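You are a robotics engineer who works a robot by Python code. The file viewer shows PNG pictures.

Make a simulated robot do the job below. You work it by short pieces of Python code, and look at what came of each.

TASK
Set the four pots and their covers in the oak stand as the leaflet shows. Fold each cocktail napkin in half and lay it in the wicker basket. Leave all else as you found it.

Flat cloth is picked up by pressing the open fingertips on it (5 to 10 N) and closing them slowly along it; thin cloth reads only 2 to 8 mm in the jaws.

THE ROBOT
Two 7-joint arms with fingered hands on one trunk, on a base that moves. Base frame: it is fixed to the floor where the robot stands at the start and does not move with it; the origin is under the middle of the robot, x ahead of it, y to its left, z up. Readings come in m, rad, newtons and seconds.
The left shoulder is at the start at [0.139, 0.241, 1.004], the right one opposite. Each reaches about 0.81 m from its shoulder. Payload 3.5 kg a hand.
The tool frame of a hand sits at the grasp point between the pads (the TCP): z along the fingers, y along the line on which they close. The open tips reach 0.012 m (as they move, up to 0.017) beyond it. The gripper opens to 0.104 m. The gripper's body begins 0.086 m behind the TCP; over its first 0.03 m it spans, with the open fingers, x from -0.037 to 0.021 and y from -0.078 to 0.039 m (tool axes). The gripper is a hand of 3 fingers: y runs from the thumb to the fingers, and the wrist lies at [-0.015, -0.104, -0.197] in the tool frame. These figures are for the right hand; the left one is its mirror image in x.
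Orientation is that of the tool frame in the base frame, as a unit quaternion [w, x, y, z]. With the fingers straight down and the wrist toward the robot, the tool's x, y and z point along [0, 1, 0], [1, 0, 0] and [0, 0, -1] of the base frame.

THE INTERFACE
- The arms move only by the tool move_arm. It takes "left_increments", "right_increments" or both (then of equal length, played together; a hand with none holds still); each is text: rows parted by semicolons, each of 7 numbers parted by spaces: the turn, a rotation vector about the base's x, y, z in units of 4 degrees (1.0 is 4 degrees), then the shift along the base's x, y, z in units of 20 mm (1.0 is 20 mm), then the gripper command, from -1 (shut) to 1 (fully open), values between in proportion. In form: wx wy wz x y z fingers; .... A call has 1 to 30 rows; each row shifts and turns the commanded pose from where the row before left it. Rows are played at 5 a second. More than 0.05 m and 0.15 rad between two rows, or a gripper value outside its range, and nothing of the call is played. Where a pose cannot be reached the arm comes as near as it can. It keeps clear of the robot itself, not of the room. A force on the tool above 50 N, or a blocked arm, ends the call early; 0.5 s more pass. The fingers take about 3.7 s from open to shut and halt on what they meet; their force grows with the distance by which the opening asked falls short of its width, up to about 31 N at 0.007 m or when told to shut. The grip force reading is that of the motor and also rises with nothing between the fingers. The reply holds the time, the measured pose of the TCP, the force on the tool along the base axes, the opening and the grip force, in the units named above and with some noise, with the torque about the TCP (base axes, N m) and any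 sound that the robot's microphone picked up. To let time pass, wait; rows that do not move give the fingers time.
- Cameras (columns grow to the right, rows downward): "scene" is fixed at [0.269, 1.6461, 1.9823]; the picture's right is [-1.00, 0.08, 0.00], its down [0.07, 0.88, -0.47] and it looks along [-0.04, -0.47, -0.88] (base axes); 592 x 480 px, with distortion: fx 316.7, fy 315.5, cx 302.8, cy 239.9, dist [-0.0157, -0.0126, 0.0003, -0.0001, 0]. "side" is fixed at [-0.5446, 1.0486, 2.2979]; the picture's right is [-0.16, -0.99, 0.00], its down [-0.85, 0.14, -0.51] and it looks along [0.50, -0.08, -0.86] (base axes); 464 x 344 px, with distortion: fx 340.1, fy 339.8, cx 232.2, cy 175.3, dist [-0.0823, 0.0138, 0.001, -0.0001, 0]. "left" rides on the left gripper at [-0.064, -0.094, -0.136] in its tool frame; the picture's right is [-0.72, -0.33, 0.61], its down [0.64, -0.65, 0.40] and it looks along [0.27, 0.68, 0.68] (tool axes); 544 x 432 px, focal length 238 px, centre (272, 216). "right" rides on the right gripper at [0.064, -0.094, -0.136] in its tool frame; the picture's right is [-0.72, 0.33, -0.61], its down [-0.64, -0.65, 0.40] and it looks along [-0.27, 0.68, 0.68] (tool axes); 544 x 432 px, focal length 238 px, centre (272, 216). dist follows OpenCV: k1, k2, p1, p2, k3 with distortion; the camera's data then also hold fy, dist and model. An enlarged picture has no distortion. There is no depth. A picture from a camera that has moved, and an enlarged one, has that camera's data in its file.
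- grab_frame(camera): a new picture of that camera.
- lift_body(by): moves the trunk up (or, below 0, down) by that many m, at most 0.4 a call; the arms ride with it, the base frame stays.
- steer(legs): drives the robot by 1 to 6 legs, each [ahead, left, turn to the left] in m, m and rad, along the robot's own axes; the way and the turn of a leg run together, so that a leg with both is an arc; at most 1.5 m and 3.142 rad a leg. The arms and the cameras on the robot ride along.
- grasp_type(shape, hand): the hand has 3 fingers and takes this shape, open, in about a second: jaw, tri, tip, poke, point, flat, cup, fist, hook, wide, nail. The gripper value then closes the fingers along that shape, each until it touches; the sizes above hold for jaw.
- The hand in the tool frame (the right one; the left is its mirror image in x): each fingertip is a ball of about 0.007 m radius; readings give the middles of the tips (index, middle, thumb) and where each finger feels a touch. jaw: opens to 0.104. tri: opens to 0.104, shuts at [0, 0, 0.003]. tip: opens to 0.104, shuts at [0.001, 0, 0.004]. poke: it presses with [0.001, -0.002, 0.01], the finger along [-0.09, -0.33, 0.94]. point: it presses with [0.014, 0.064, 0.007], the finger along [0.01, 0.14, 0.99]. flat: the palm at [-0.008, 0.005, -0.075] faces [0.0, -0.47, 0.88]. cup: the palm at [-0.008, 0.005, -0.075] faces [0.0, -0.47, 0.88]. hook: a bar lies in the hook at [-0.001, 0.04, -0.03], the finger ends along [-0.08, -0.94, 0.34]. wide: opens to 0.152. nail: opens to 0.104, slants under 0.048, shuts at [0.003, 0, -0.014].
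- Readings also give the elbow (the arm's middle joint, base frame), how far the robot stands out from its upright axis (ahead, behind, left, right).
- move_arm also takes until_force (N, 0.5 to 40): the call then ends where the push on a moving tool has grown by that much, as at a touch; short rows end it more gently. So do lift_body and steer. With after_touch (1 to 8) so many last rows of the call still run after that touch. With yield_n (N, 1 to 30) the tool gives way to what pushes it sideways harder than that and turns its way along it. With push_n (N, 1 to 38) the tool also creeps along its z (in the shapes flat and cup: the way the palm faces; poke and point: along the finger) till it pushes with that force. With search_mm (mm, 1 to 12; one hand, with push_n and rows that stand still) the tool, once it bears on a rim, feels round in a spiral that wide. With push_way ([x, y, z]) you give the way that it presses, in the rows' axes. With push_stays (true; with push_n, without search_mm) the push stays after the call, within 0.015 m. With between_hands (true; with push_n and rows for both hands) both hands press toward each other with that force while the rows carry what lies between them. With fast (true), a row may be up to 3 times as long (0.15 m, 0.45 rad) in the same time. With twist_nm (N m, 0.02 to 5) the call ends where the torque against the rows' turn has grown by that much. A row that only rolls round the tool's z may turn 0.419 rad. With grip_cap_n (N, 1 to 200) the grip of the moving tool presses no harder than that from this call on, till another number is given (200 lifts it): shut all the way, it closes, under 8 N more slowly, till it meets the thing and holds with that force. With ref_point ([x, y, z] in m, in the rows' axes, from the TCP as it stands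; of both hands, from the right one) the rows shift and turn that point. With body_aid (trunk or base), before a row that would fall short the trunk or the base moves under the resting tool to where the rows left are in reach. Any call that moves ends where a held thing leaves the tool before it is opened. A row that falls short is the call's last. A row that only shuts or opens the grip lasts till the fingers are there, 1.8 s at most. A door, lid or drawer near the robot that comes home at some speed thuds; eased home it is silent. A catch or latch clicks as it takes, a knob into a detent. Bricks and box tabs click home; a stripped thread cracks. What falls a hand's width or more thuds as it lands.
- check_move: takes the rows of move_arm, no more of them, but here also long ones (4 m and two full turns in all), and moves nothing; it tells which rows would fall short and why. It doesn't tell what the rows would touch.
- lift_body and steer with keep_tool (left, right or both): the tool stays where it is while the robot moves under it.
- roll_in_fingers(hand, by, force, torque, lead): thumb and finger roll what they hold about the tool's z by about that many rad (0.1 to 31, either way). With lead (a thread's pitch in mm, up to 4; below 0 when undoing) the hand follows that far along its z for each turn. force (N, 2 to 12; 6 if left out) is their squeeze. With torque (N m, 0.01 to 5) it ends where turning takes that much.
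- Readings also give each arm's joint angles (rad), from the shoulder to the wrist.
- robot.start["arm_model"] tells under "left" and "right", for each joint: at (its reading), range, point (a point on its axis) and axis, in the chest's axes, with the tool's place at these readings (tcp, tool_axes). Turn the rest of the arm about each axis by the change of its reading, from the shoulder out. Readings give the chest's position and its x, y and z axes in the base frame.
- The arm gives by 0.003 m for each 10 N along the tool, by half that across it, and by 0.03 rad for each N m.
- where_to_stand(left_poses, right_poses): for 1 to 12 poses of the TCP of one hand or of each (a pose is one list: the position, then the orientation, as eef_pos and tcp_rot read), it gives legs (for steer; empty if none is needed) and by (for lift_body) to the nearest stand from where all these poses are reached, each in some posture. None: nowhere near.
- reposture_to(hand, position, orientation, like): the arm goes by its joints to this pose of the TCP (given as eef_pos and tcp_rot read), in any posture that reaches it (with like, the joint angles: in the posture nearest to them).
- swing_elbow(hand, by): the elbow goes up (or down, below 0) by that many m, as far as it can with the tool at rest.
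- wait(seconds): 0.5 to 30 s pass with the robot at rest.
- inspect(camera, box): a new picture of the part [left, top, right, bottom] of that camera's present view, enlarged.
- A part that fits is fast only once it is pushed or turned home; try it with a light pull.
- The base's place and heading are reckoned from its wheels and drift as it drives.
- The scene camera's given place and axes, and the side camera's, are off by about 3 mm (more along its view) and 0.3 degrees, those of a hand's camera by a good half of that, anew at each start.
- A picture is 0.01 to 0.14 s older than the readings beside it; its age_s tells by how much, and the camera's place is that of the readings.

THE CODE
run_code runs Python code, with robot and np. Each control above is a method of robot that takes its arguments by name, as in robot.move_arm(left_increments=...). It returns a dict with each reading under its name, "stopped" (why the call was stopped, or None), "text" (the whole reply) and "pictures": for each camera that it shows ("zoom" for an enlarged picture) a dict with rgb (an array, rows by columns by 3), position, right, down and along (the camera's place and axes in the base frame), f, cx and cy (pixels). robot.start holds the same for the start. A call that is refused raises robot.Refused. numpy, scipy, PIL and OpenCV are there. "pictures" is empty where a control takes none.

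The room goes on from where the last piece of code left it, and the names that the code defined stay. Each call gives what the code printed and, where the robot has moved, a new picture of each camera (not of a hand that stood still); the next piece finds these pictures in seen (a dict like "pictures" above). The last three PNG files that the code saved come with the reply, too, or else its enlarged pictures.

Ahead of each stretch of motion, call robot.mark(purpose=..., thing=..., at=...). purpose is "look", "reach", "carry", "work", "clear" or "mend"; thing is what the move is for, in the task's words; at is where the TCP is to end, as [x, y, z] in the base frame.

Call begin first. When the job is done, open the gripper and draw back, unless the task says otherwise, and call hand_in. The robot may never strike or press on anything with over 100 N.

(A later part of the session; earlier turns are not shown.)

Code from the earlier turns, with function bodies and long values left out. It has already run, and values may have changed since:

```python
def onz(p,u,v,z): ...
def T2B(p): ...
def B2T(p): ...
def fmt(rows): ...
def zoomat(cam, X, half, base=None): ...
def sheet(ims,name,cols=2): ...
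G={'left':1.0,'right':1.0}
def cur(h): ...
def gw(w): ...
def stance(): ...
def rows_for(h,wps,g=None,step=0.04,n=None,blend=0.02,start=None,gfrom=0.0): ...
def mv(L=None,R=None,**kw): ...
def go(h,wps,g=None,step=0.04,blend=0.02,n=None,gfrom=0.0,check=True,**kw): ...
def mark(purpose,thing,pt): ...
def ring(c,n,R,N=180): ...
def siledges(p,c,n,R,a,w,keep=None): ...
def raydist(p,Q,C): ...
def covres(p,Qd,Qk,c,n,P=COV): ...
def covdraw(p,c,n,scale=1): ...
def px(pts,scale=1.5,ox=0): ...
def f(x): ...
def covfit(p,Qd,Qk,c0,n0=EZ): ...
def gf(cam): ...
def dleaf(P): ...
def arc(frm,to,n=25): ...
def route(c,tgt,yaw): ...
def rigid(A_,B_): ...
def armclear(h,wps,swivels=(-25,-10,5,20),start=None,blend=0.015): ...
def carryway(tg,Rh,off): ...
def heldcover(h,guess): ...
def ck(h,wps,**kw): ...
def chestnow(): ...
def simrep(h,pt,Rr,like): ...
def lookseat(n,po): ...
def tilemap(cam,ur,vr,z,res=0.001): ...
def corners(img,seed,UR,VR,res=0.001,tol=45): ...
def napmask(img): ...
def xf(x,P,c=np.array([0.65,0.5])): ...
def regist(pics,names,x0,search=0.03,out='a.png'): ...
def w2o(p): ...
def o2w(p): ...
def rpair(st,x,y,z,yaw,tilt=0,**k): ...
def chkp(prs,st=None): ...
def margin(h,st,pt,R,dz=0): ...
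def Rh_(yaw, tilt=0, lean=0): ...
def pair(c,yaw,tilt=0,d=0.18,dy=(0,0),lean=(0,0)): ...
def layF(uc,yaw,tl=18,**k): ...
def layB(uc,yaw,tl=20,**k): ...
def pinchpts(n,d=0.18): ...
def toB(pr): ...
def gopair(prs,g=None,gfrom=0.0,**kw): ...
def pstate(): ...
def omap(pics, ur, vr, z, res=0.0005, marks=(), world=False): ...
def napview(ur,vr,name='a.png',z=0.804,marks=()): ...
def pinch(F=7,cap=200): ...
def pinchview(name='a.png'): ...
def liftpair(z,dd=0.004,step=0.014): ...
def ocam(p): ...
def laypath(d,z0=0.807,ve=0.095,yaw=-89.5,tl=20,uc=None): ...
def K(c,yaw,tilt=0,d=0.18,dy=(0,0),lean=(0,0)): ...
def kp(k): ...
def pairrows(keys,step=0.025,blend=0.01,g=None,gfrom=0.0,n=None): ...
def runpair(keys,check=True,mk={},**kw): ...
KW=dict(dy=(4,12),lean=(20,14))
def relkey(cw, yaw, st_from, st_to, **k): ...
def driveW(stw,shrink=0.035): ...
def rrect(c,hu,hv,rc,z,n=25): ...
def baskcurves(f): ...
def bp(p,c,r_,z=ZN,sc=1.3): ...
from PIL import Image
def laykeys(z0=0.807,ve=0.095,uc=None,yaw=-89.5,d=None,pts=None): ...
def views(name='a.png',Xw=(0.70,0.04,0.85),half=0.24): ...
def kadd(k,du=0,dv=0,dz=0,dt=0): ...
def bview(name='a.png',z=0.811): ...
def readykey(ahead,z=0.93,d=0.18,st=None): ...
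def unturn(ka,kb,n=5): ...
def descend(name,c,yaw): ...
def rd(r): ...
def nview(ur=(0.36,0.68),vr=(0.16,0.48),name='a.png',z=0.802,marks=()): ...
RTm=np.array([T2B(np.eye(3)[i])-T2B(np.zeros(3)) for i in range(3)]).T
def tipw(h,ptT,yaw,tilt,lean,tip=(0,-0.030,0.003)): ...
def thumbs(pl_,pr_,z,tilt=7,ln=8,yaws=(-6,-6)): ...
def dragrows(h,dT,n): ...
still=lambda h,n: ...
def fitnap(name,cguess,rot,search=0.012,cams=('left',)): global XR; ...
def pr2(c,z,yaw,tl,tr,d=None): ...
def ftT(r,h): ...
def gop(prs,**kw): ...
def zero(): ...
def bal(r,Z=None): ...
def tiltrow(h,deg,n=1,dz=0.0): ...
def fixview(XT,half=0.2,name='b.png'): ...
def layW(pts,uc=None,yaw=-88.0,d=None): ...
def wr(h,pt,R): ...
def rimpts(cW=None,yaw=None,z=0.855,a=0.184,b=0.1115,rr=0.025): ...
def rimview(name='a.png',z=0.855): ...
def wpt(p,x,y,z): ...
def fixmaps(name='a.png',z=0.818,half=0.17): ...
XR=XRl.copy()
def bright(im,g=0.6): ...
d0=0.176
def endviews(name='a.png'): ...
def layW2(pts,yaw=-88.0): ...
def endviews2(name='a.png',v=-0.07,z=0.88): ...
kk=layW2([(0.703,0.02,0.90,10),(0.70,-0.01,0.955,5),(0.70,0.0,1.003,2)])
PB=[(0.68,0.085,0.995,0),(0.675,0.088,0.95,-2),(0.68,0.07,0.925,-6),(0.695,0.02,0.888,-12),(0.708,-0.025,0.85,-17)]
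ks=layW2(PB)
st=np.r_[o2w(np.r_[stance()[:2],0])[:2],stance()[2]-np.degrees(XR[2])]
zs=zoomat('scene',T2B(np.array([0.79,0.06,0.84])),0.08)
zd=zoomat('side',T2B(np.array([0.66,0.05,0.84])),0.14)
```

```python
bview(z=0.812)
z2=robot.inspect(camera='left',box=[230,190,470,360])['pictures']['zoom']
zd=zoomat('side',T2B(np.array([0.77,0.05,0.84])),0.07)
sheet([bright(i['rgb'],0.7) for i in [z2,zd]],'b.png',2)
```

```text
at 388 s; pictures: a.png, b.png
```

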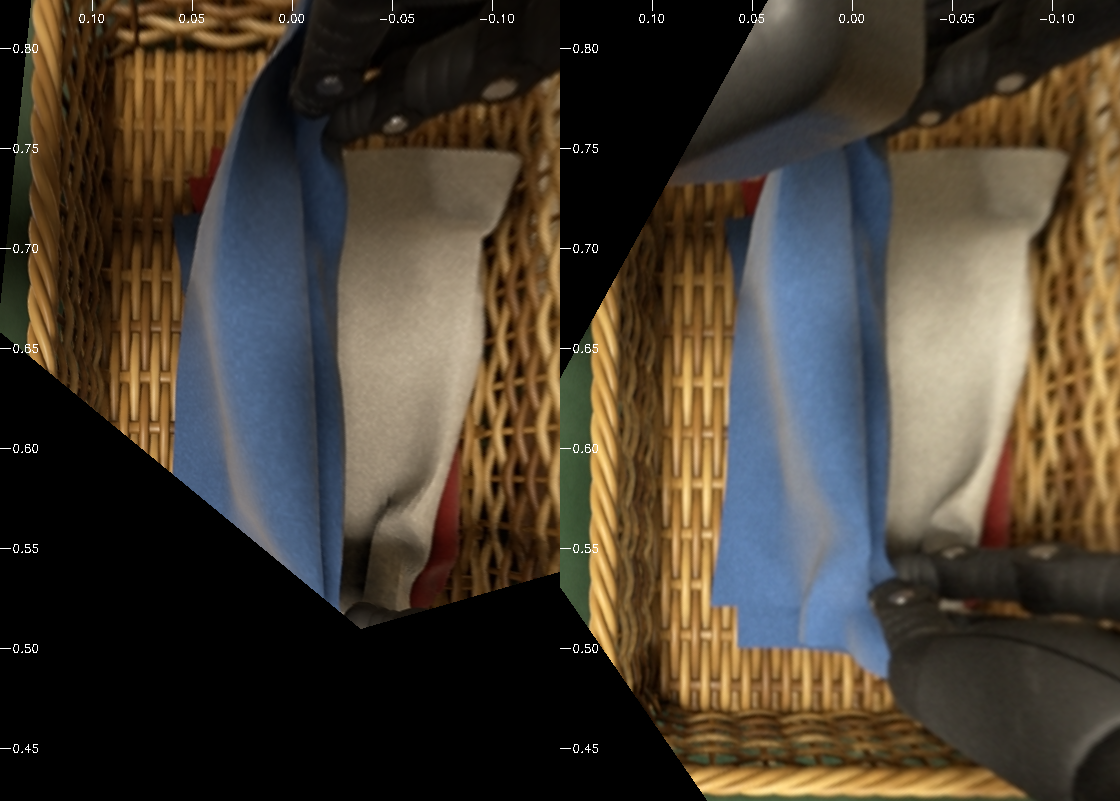

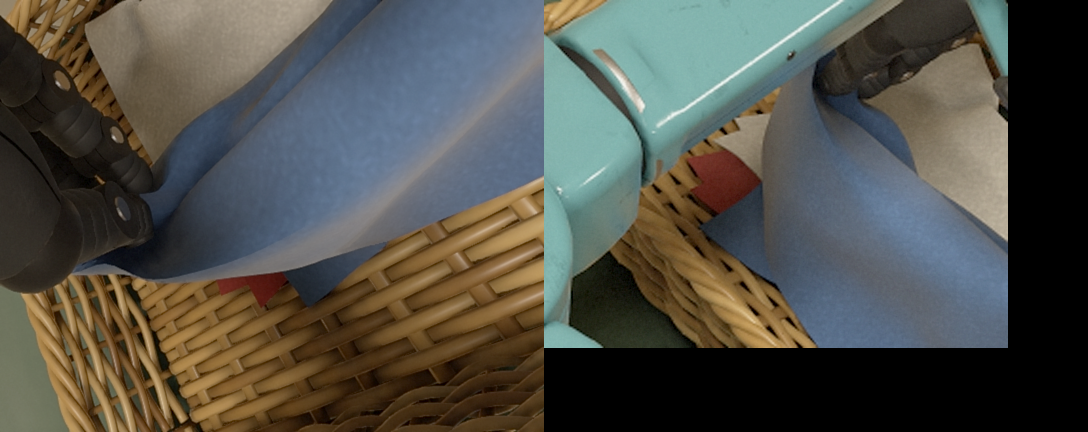

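```python
kk=layW2([(0.703,-0.022,0.855,-16),(0.703,-0.040,0.846,-12)])
runpair(kk,step=0.011)
bview(z=0.818)
zs=zoomat('scene',T2B(np.array([0.79,0.02,0.83])),0.08)
zd=zoomat('side',T2B(np.array([0.66,0.02,0.83])),0.14)
sheet([bright(i['rgb'],0.7) for i in [zs,zd]],'b.png',2)
```

```text
t=390.2 stopped: None
  left T [ 0.7137 -0.0532  0.8454] yaw -81.8 z [ 0.317  0.229 -0.92 ] F [-0.1, -1.6, -0.3] w 0.0 g 31.4 elb [0.6  0.27 1.  ] q [ 1.9   0.25 -1.38  1.34  1.2  -1.3  -0.09]
  right T [ 0.5379 -0.0535  0.846 ] yaw -74.9 z [ 0.189  0.252 -0.949] F [1.8, 0.7, -0.9] w 0.0 g 31.1 elb [ 0.35 -0.25  1.13] q [ 2.37  0.27 -1.85  2.03  1.5  -1.54  2.74]
  > left joints allow a turn about the tool's z of: [0.873, -0.524]
  > right joints allow a turn about the tool's z of: [1.396, -6.283]
  > stops so far: 1
at 390 s; pictures: scene, right, left, side, a.png, b.png
```

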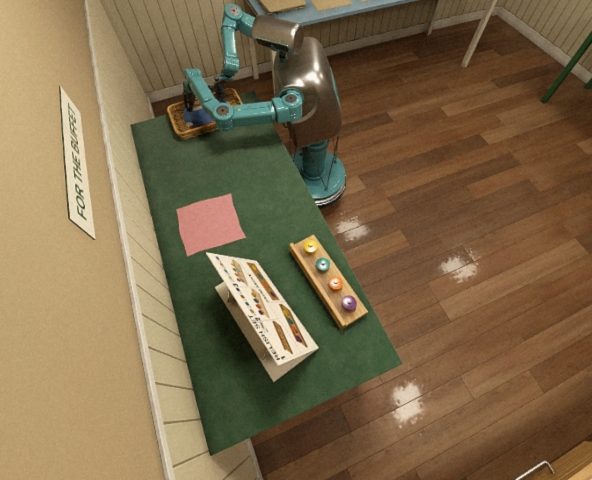

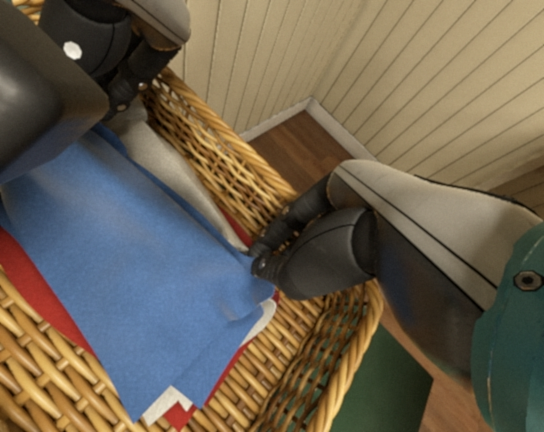

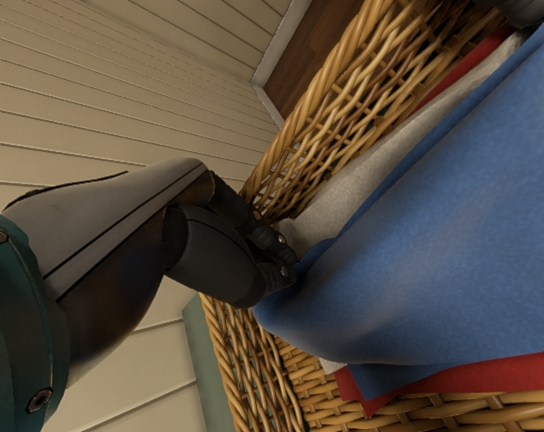

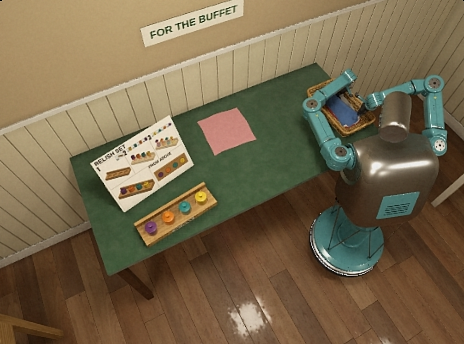

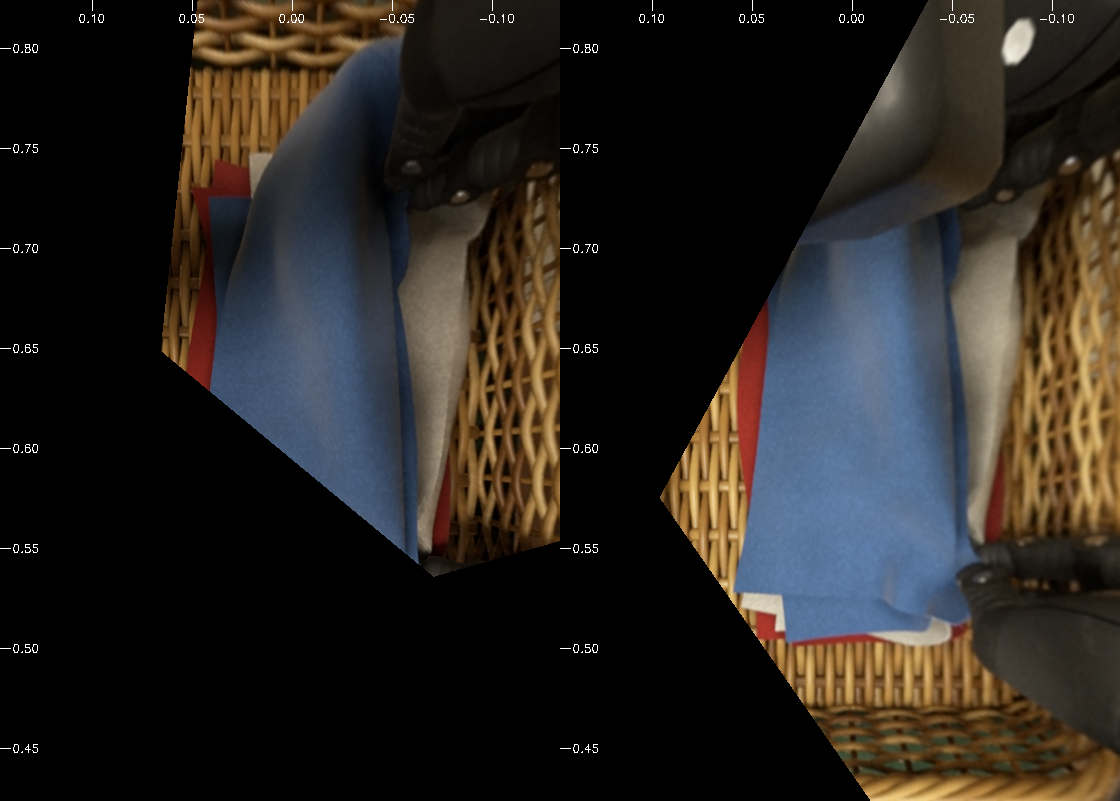

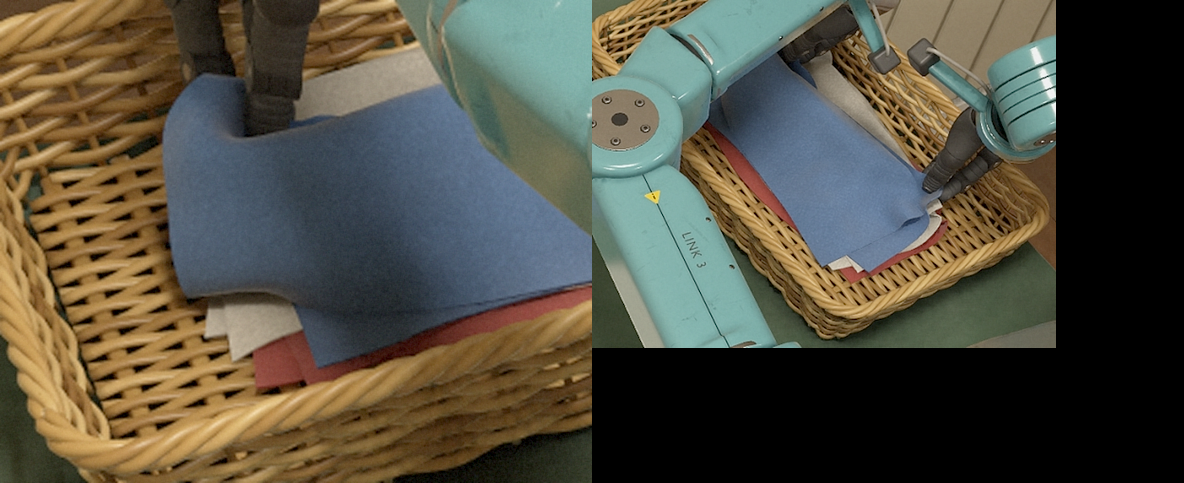

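```python
zs=zoomat('scene',T2B(np.array([0.82,0.0,0.83])),0.045)
z2=robot.inspect(camera='left',box=[240,270,420,420])['pictures']['zoom']
zd=zoomat('side',T2B(np.array([0.79,0.03,0.83])),0.05)
z1=robot.inspect(camera='right',box=[110,240,300,432])['pictures']['zoom']
sheet([bright(i['rgb'],0.6) for i in [zs,z2,zd,z1]],'a.png',2)
```

```text
at 390 s; pictures: a.png
```

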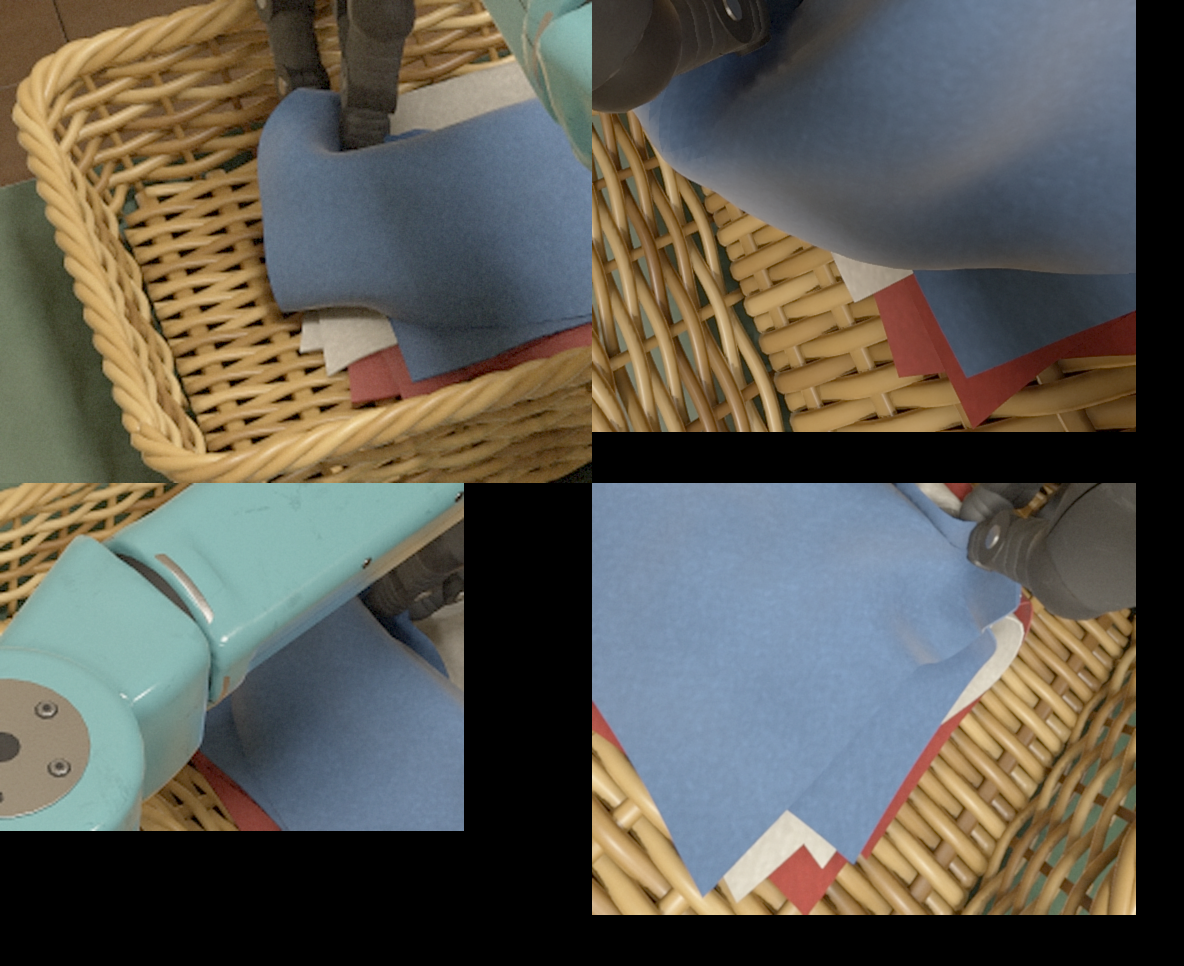

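```python
pRT=B2T(cur('right')[0]); pLT=B2T(cur('left')[0]); print(pLT,pRT)
def Lpose(v,z,tilt,lean,D=0.176):
    du=np.sqrt(D**2-(v-pRT[1])**2-(z-pRT[2])**2)
    return (T2B(np.array([pRT[0]+du,v,z])),Rh_(-86,tilt,lean))
print(np.round(RTm.T@cur('left')[1],2)); print(np.round(RTm.T@Lpose(-0.053,0.846,-12,20)[1],2))
W1=[Lpose(-0.04,0.885,-12,14),Lpose(0.012,0.89,-14,6),Lpose(0.012,0.872,-16,6)]
W2=[Lpose(-0.02,0.858,-16,8),Lpose(-0.052,0.846,-12,10)]
Lr=rows_for('left',W1+W2,step=0.01,blend=0.005)
print(len(Lr),robot.check_move(left_increments=fmt(Lr))['text'][:300])
```

```text
[ 0.7137 -0.0532  0.8454] [ 0.5379 -0.0535  0.846 ]
[[ 0.94  0.14  0.32]
 [ 0.07 -0.97  0.23]
 [ 0.34 -0.19 -0.92]]
[[ 0.94  0.14  0.32]
 [ 0.07 -0.97  0.23]
 [ 0.34 -0.2  -0.92]]
21 every row is in reach
left fingertips at the last pose, as now bent (base frame): [[0.687, 0.179, 0.843], [0.703, 0.185, 0.843], [0.688, 0.191, 0.847]]
at 390 s; pictures: scene, side
```

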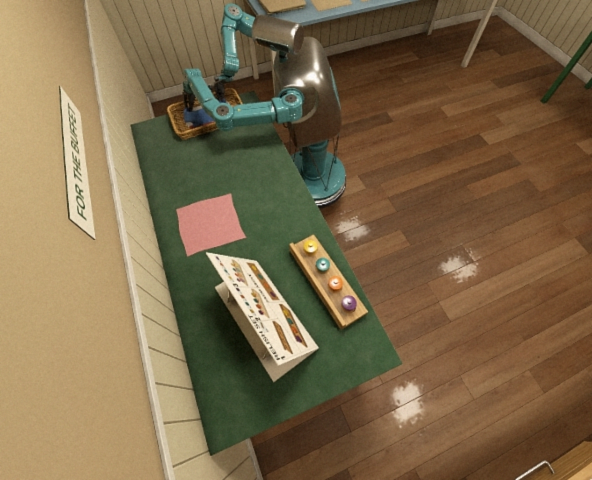

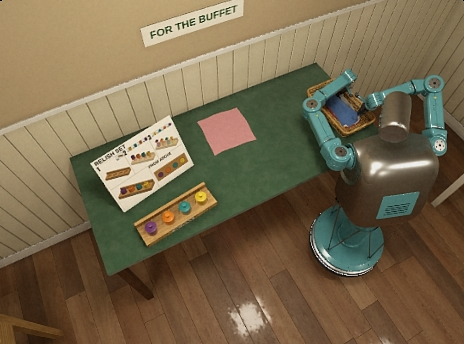

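```python
mark('mend','blue cocktail napkin',B2T(W2[-1][0]))
go('left',W1[:2],step=0.011,blend=0.008)
def farviews(name='a.png'):
    zs=zoomat('scene',T2B(np.array([0.80,0.02,0.835])),0.06)
    zd=zoomat('side',T2B(np.array([0.70,0.02,0.83])),0.14)
    sheet([bright(i['rgb'],0.6) for i in [zs,zd]],name,2)
    return zs,zd
zs,zd=farviews()
bview(name='b.png',z=0.818)
```

```text
t=392.8 stopped: None
  left T [0.695  0.0114 0.8899] yaw -84.7 z [ 0.093  0.248 -0.964] F [0.2, -2.4, -0.6] w 0.0 g 30.6 elb [0.6  0.32 1.02] q [ 1.95  0.39 -1.27  1.38  1.49 -1.48 -0.16]
  > left joints allow a turn about the tool's z of: [0.873, -2.618]
  > stops so far: 1
at 393 s; pictures: scene, left, side, a.png, b.png
```

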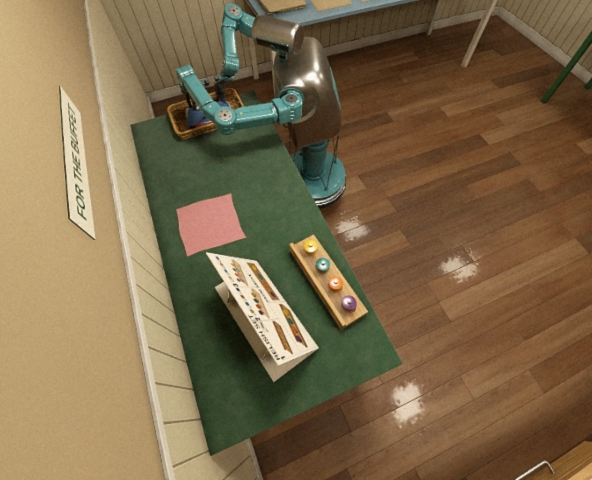

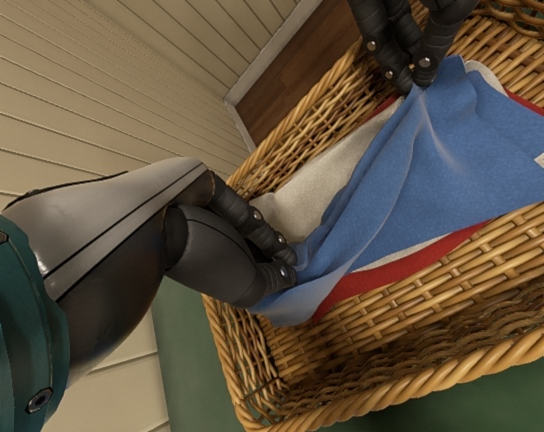

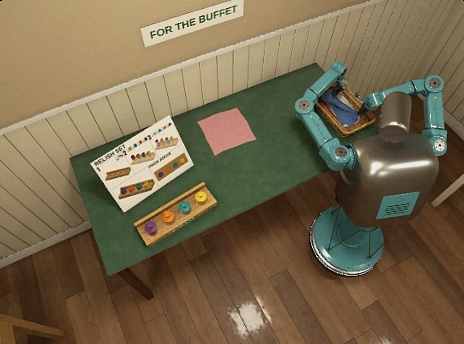

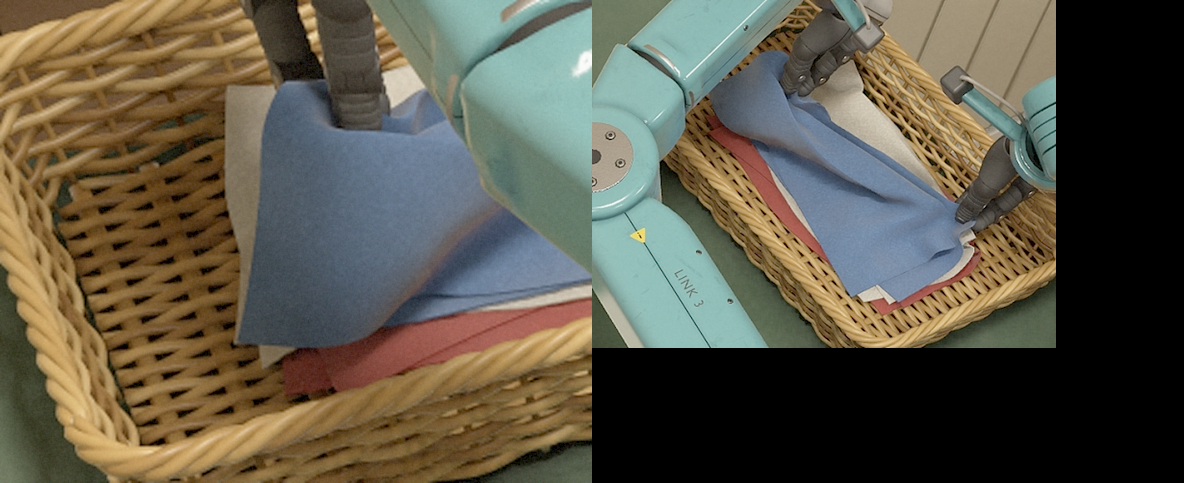

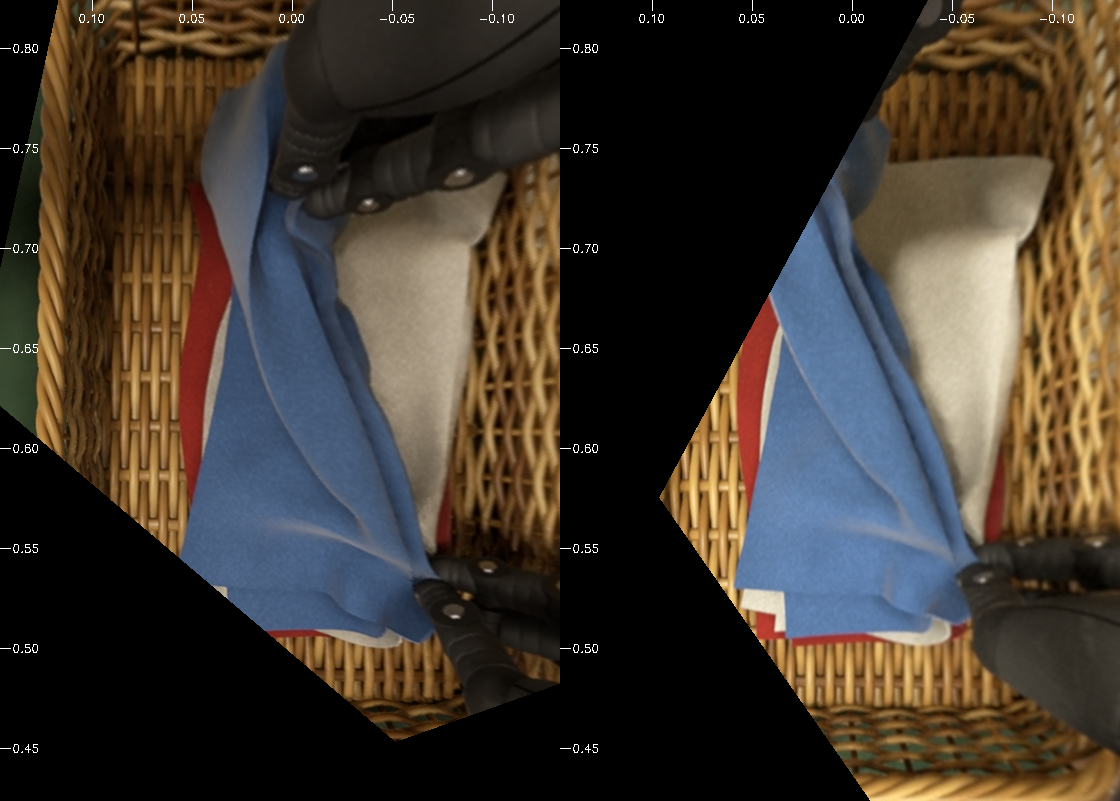

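```python
for z in (0.81,0.82,0.83,0.84,0.85,0.86):
    print(z,np.round(w2o(B2T(onz(zs,237,345,z))),3))
z2=robot.inspect(camera='left',box=[230,250,370,360])['pictures']['zoom']
Image.fromarray(bright(z2['rgb'],0.6)).resize((1088,864)).save('a.png')
```

```text
0.81 [0.757 0.014 0.81 ]
0.82 [0.757 0.026 0.82 ]
0.83 [0.757 0.038 0.83 ]
0.84 [0.757 0.051 0.84 ]
0.85 [0.757 0.063 0.85 ]
0.86 [0.757 0.075 0.86 ]
at 393 s; pictures: a.png
```

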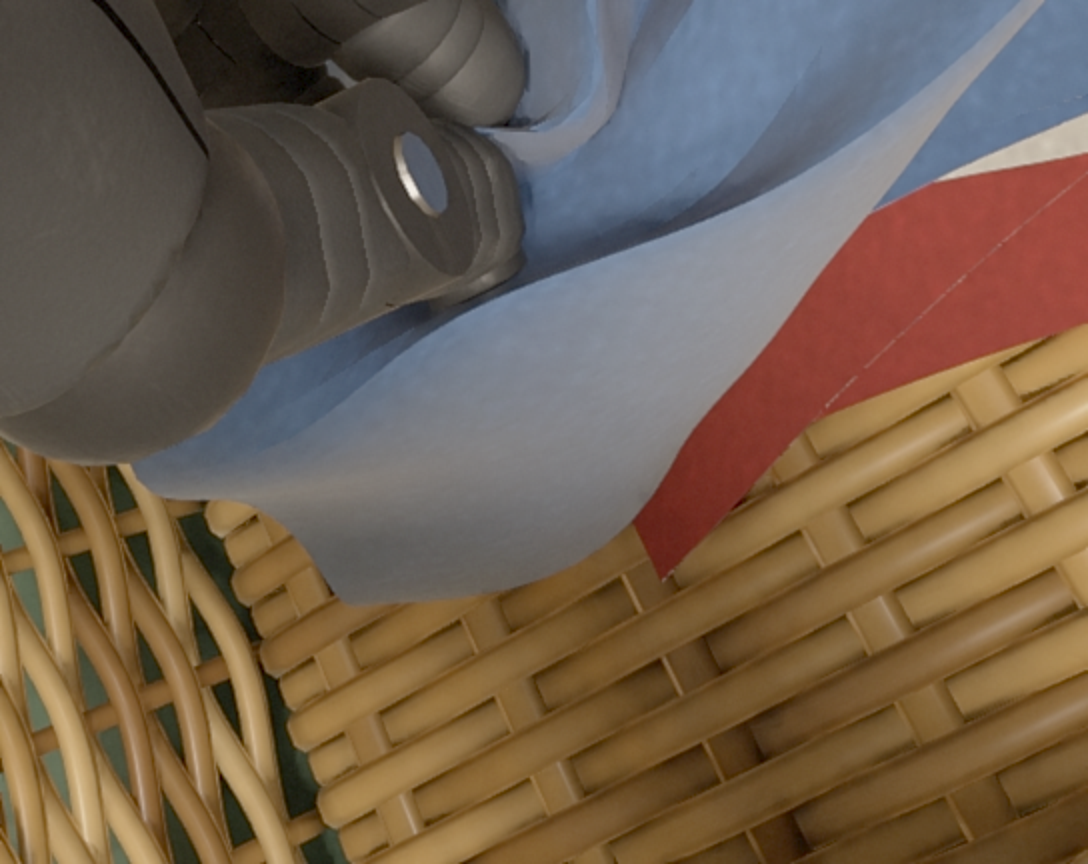

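```python
W2=[Lpose(0.006,0.868,-16,6),Lpose(-0.022,0.857,-16,7),Lpose(-0.054,0.846,-13,9)]
go('left',W2,step=0.009,blend=0.006)
zs,zd=farviews()
bview(name='b.png',z=0.818)
```

```text
t=396.0 stopped: None
  left T [ 0.714 -0.054  0.846] yaw -83.8 z [ 0.124  0.237 -0.964] F [0.1, -1.6, -0.1] w 0.0 g 30.8 elb [0.59 0.26 1.  ] q [ 1.9   0.18 -1.31  1.11  1.39 -1.36 -0.24]
  > left joints allow a turn about the tool's z of: [0.524, -1.047]
  > stops so far: 1
at 396 s; pictures: scene, left, side, a.png, b.png
```

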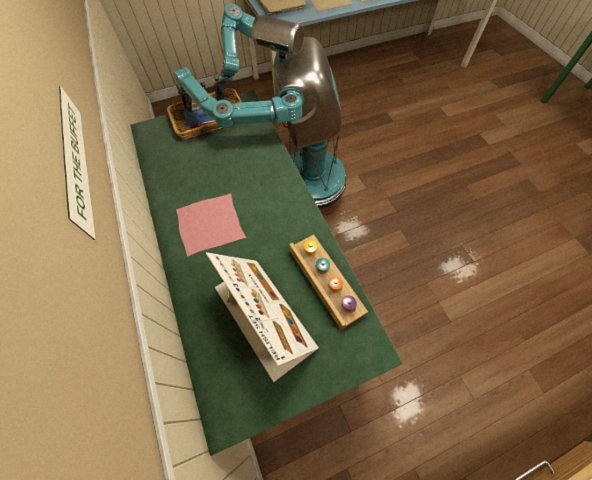

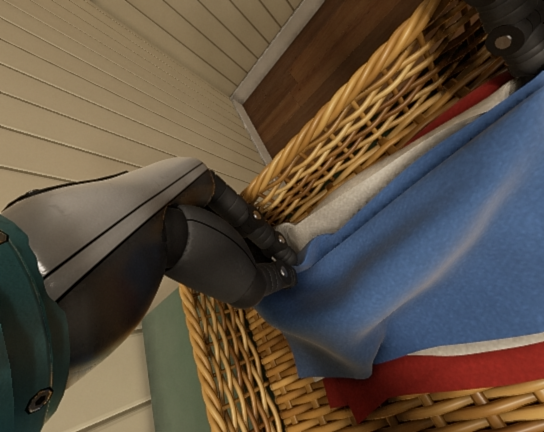

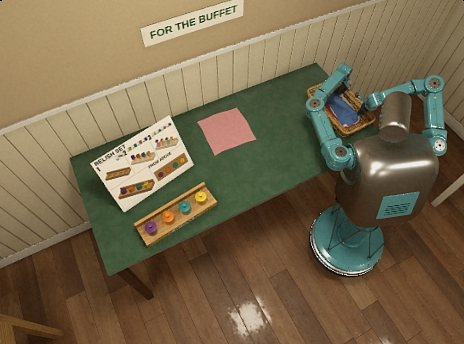

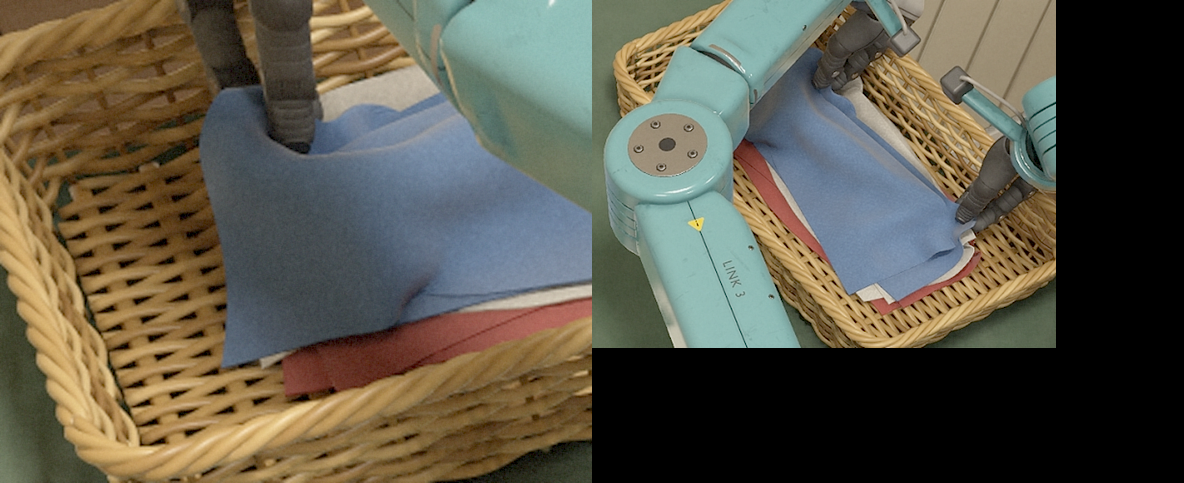

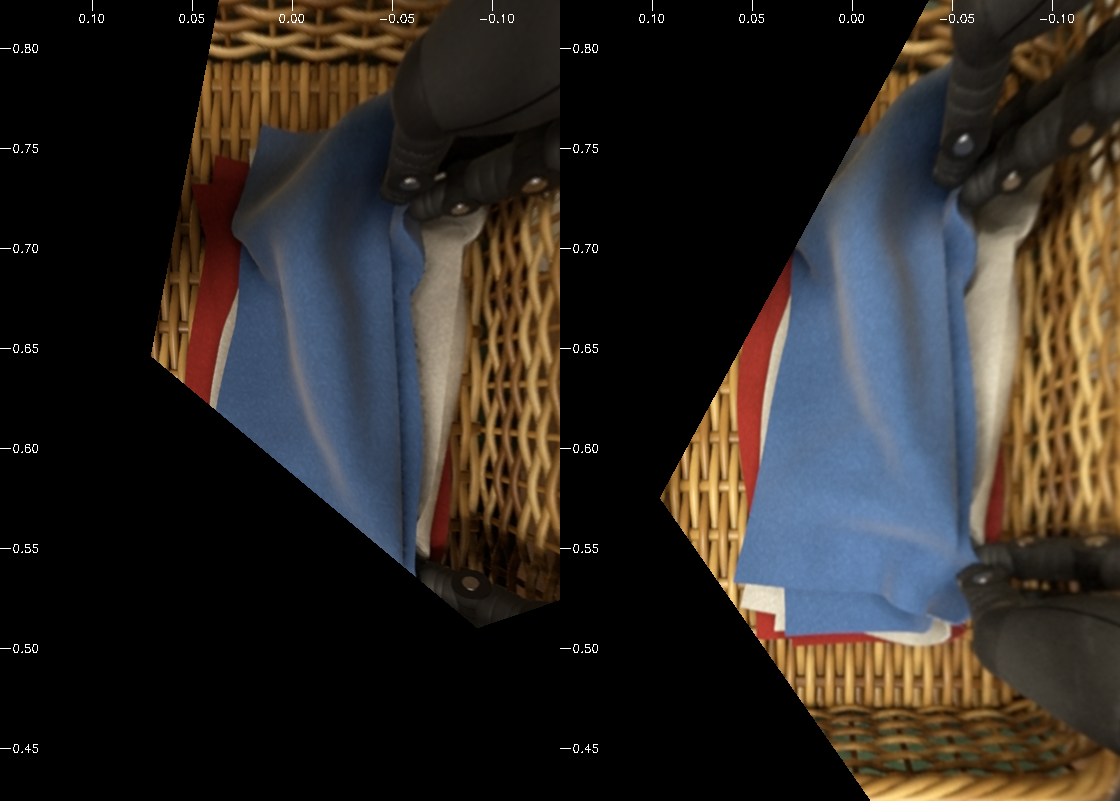

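```python
pLT=B2T(cur('left')[0]); pRT=B2T(cur('right')[0])
mark('clear','blue cocktail napkin',(pLT+pRT)/2+np.array([0,0,0.04]))
def lr(dv,dz,tl):
    return ((pLT+np.array([0,dv,dz]),Rh_(-86,tl,9)),(pRT+np.array([0,dv,dz]),Rh_(-78,tl,14)))
gopair([lr(-0.003,0.004,-6)],g=gw(0.02),n=4)
gopair([lr(-0.008,0.016,-4),lr(-0.008,0.04,-3)],step=0.01)
zs,zd=farviews()
bview(name='b.png',z=0.822)
```

```text
t=397.1 stopped: None
  left T [ 0.7136 -0.0571  0.8505] yaw -84.8 z [ 0.151  0.116 -0.982] F [1.1, -0.4, -0.4] w 0.018 g 0.1 elb [0.6  0.28 0.99] q [ 1.85  0.27 -1.27  1.24  1.37 -1.26 -0.21]
  right T [ 0.5376 -0.0568  0.85  ] yaw -76.9 z [ 0.215  0.156 -0.964] F [-0.2, -0.2, -1.0] w 0.0224 g 0.1 elb [ 0.36 -0.23  1.14] q [ 2.41  0.2  -1.88  2.02  1.51 -1.6   2.8 ]
  > left joints allow a turn about the tool's z of: [0.698, -1.047]
  > right joints allow a turn about the tool's z of: [1.222, -2.269]
  > stops so far: 1
t=398.9 stopped: None
  left T [ 0.714  -0.0617  0.8859] yaw -85.7 z [ 0.153  0.066 -0.986] F [1.0, -0.5, -0.3] w 0.019 g 0.0 elb [0.6  0.28 1.01] q [ 1.91  0.27 -1.25  1.23  1.42 -1.26 -0.23]
  right T [ 0.5373 -0.062   0.8865] yaw -76.9 z [ 0.224  0.1   -0.97 ] F [-0.7, -0.2, -1.1] w 0.0218 g 0.1 elb [ 0.35 -0.23  1.16] q [ 2.48  0.2  -1.84  1.99  1.57 -1.67  2.74]
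  > left joints allow a turn about the tool's z of: [0.698, -1.222]
  > right joints allow a turn about the tool's z of: [1.222, -1.92]
  > stops so far: 1
at 399 s; pictures: scene, right, left, side, a.png, b.png
```

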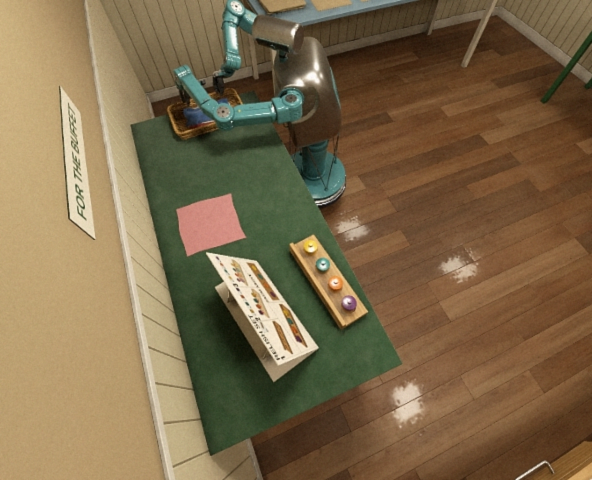

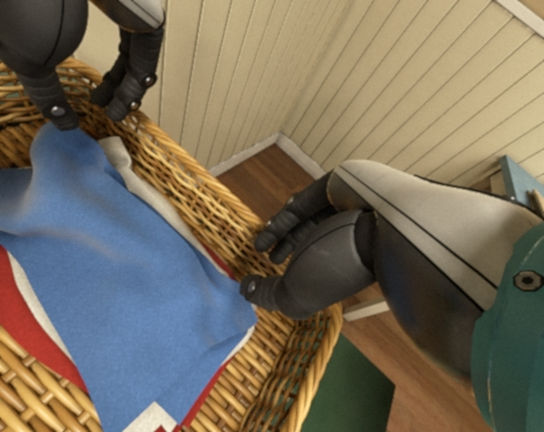

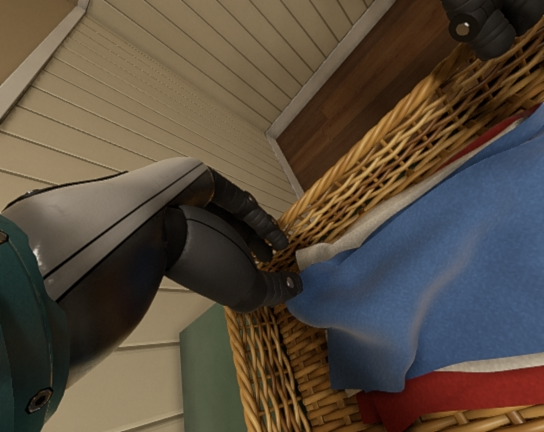

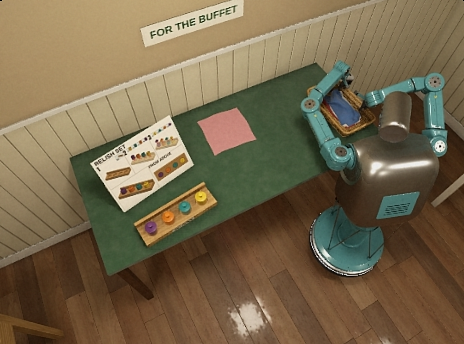

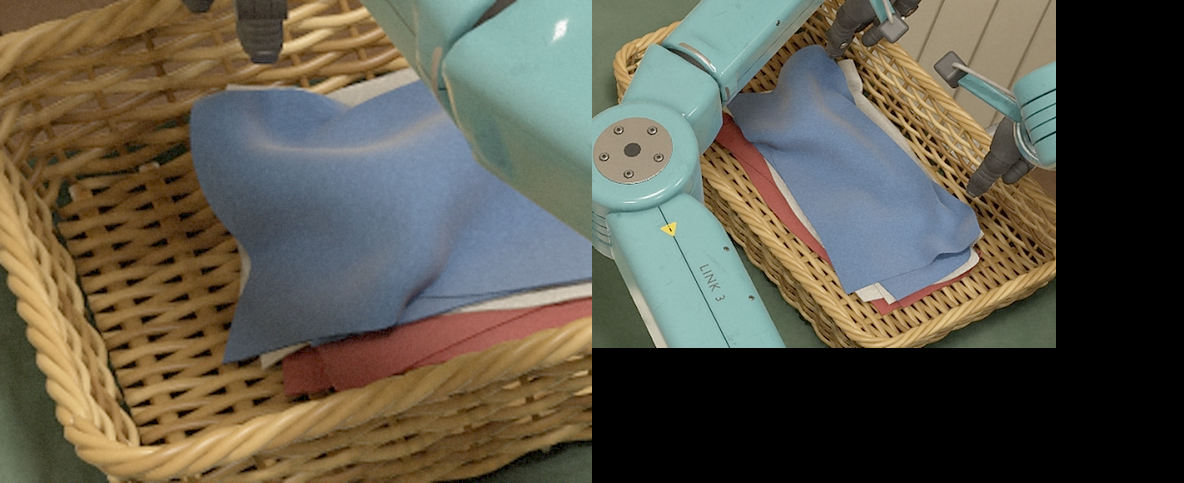

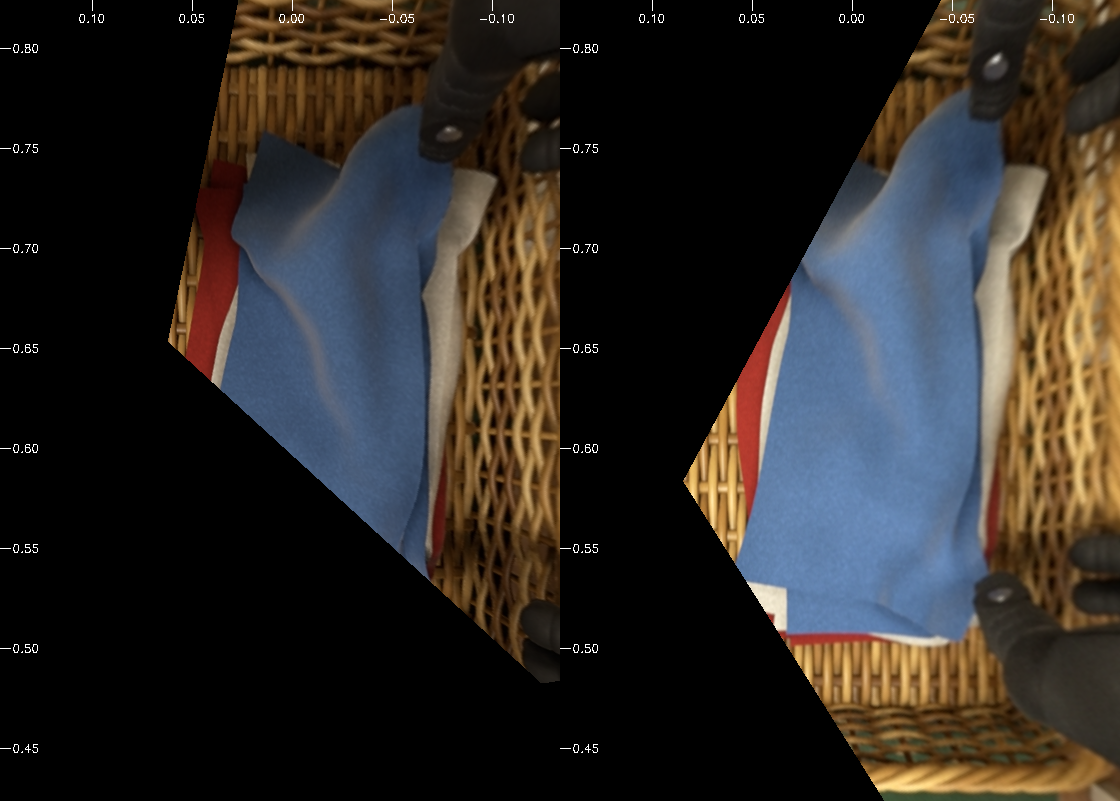

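```python
cc,yy,dd=pstate()
ka=K([cc[0],cc[1]+0.025,0.92],-88,-2,d=0.18,dy=(4,12),lean=(12,14))
kb=K([0.60,0.12,0.93],-18,0,d=0.19)
prs=[kp(k) for k in unturn(ka,kb)]
TH=np.array([0.546,0.043]); tipT=(0,-0.028,0.003)
def rthumb(p,z,yaw=-6,tilt=8): return tipw('right',[p[0],p[1],z],yaw,tilt,0,tipT)
prs[-1]=(prs[-1][0],rthumb(TH,0.905,-12,5))
prs.append(((prs[-1][0][0]+np.array([0,0.015,0]),prs[-1][0][1]),rthumb(TH,0.845)))
print(chkp(prs+[(prs[-1][0],rthumb(TH,0.825))]))
mark('mend','blue cocktail napkin',rthumb(TH,0.828)[0])
gop(prs,gl=gw(0.04),gr=gw(0.04),gfl=0.25,gfr=0.25,step=0.022)
bview(z=0.82)
```

```text
every row is in reach
t=403.7 stopped: None
  left T [0.6295 0.2254 0.9302] yaw -17.9 z [ 0.004 -0.003 -1.   ] F [0.1, -0.3, 0.5] w 0.0377 g 0.2 elb [0.54 0.53 1.03] q [ 2.01  1.15 -1.13  2.37  1.34 -1.71  1.21]
  right T [0.573  0.0403 0.8518] yaw -6.3 z [ 0.141 -0.017 -0.99 ] F [-0.7, 0.2, -0.5] w 0.0405 g 0.0 elb [ 0.37 -0.21  1.13] q [ 2.37  0.12 -1.84  2.05  1.07 -1.28  1.82]
  > left joints allow a turn about the tool's z of: [3.84, -2.269]
  > right joints allow a turn about the tool's z of: [1.92, -4.014]
  > stops so far: 1
at 404 s; pictures: scene, right, left, side, a.png
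```

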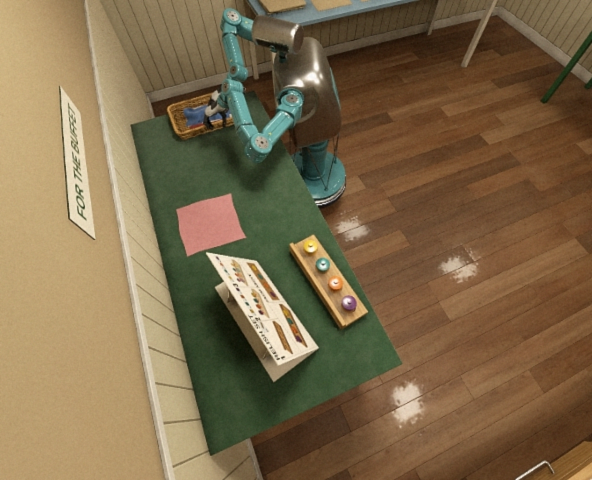

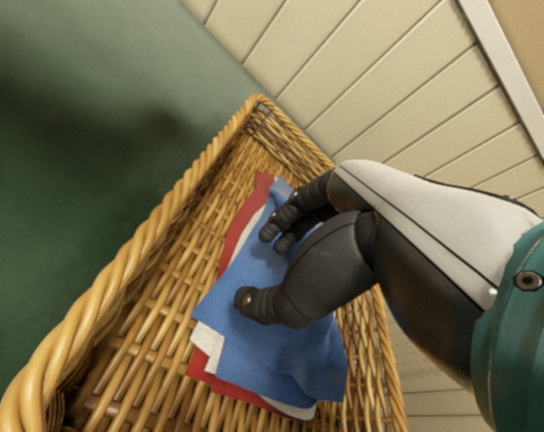

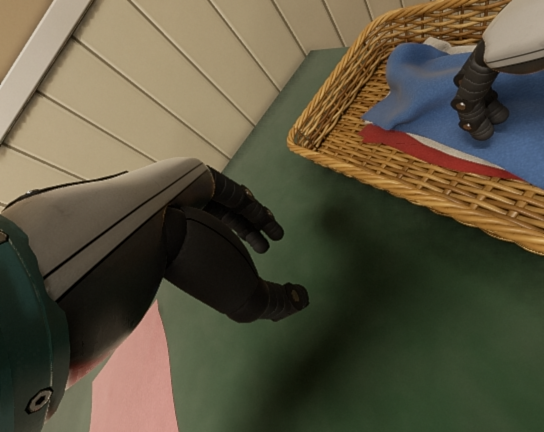

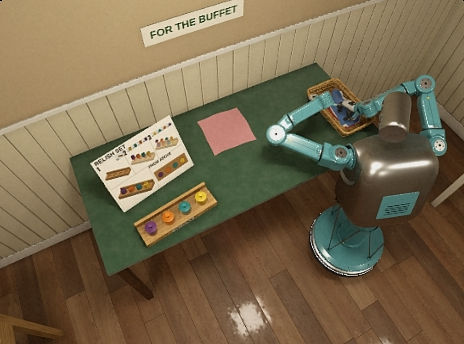

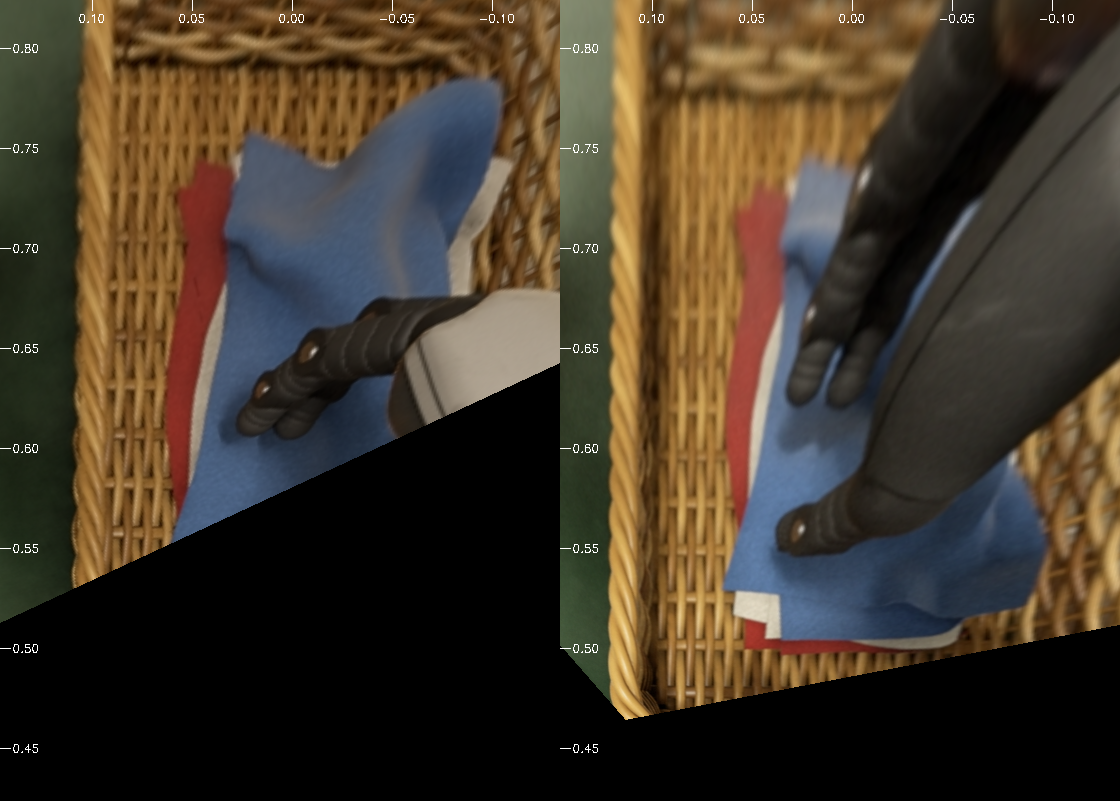

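```python
rows=[(0,0,0,0,0,-0.005/0.02,G['right'])]*3+[(0,0,0,0,0,-0.002/0.02,G['right'])]*7
r=mv(R=rows,until_force=3)
rd(r)
```

```text
t=406.4 stopped: stopped in row 10 (right hand): the force on the tool changed by as much as was asked; the commanded pose now lies on the row's line, as far along as the tool got
  right T [0.573  0.0406 0.8264] yaw -6.4 z [ 0.14  -0.015 -0.99 ] F [-0.3, 0.0, 1.8] w 0.0388 g 0.1 elb [ 0.38 -0.21  1.11] q [ 2.32  0.1  -1.88  2.05  0.99 -1.28  1.86]
  > right joints allow a turn about the tool's z of: [1.745, -0.873]
  > stops so far: 1
  > stopped in row 10 (right hand): the force on the tool changed by as much as was asked; the commanded pose now lies on the row's line, as far along as the tool got
left wrist_force=[0.0, -0.7, 0.6] ft_torque=[0.08, 0.05, 0.04] gripper_width=0.0377 grasp_force=0.0 fingertips=[[-0.0067, 0.0269, 0.0045], [0.0115, 0.0278, 0.0037], [0.0001, -0.0278, 0.0035]]
right wrist_force=[-0.3, 0.0, 1.8] ft_torque=[0.02, -0.07, 0.01] gripper_width=0.0388 grasp_force=0.1 fingertips=[[0.0063, 0.0267, 0.0042], [-0.0104, 0.0266, 0.0045], [-0.001, -0.0272, 0.0031]]
at 406 s; pictures: scene, right, side
```

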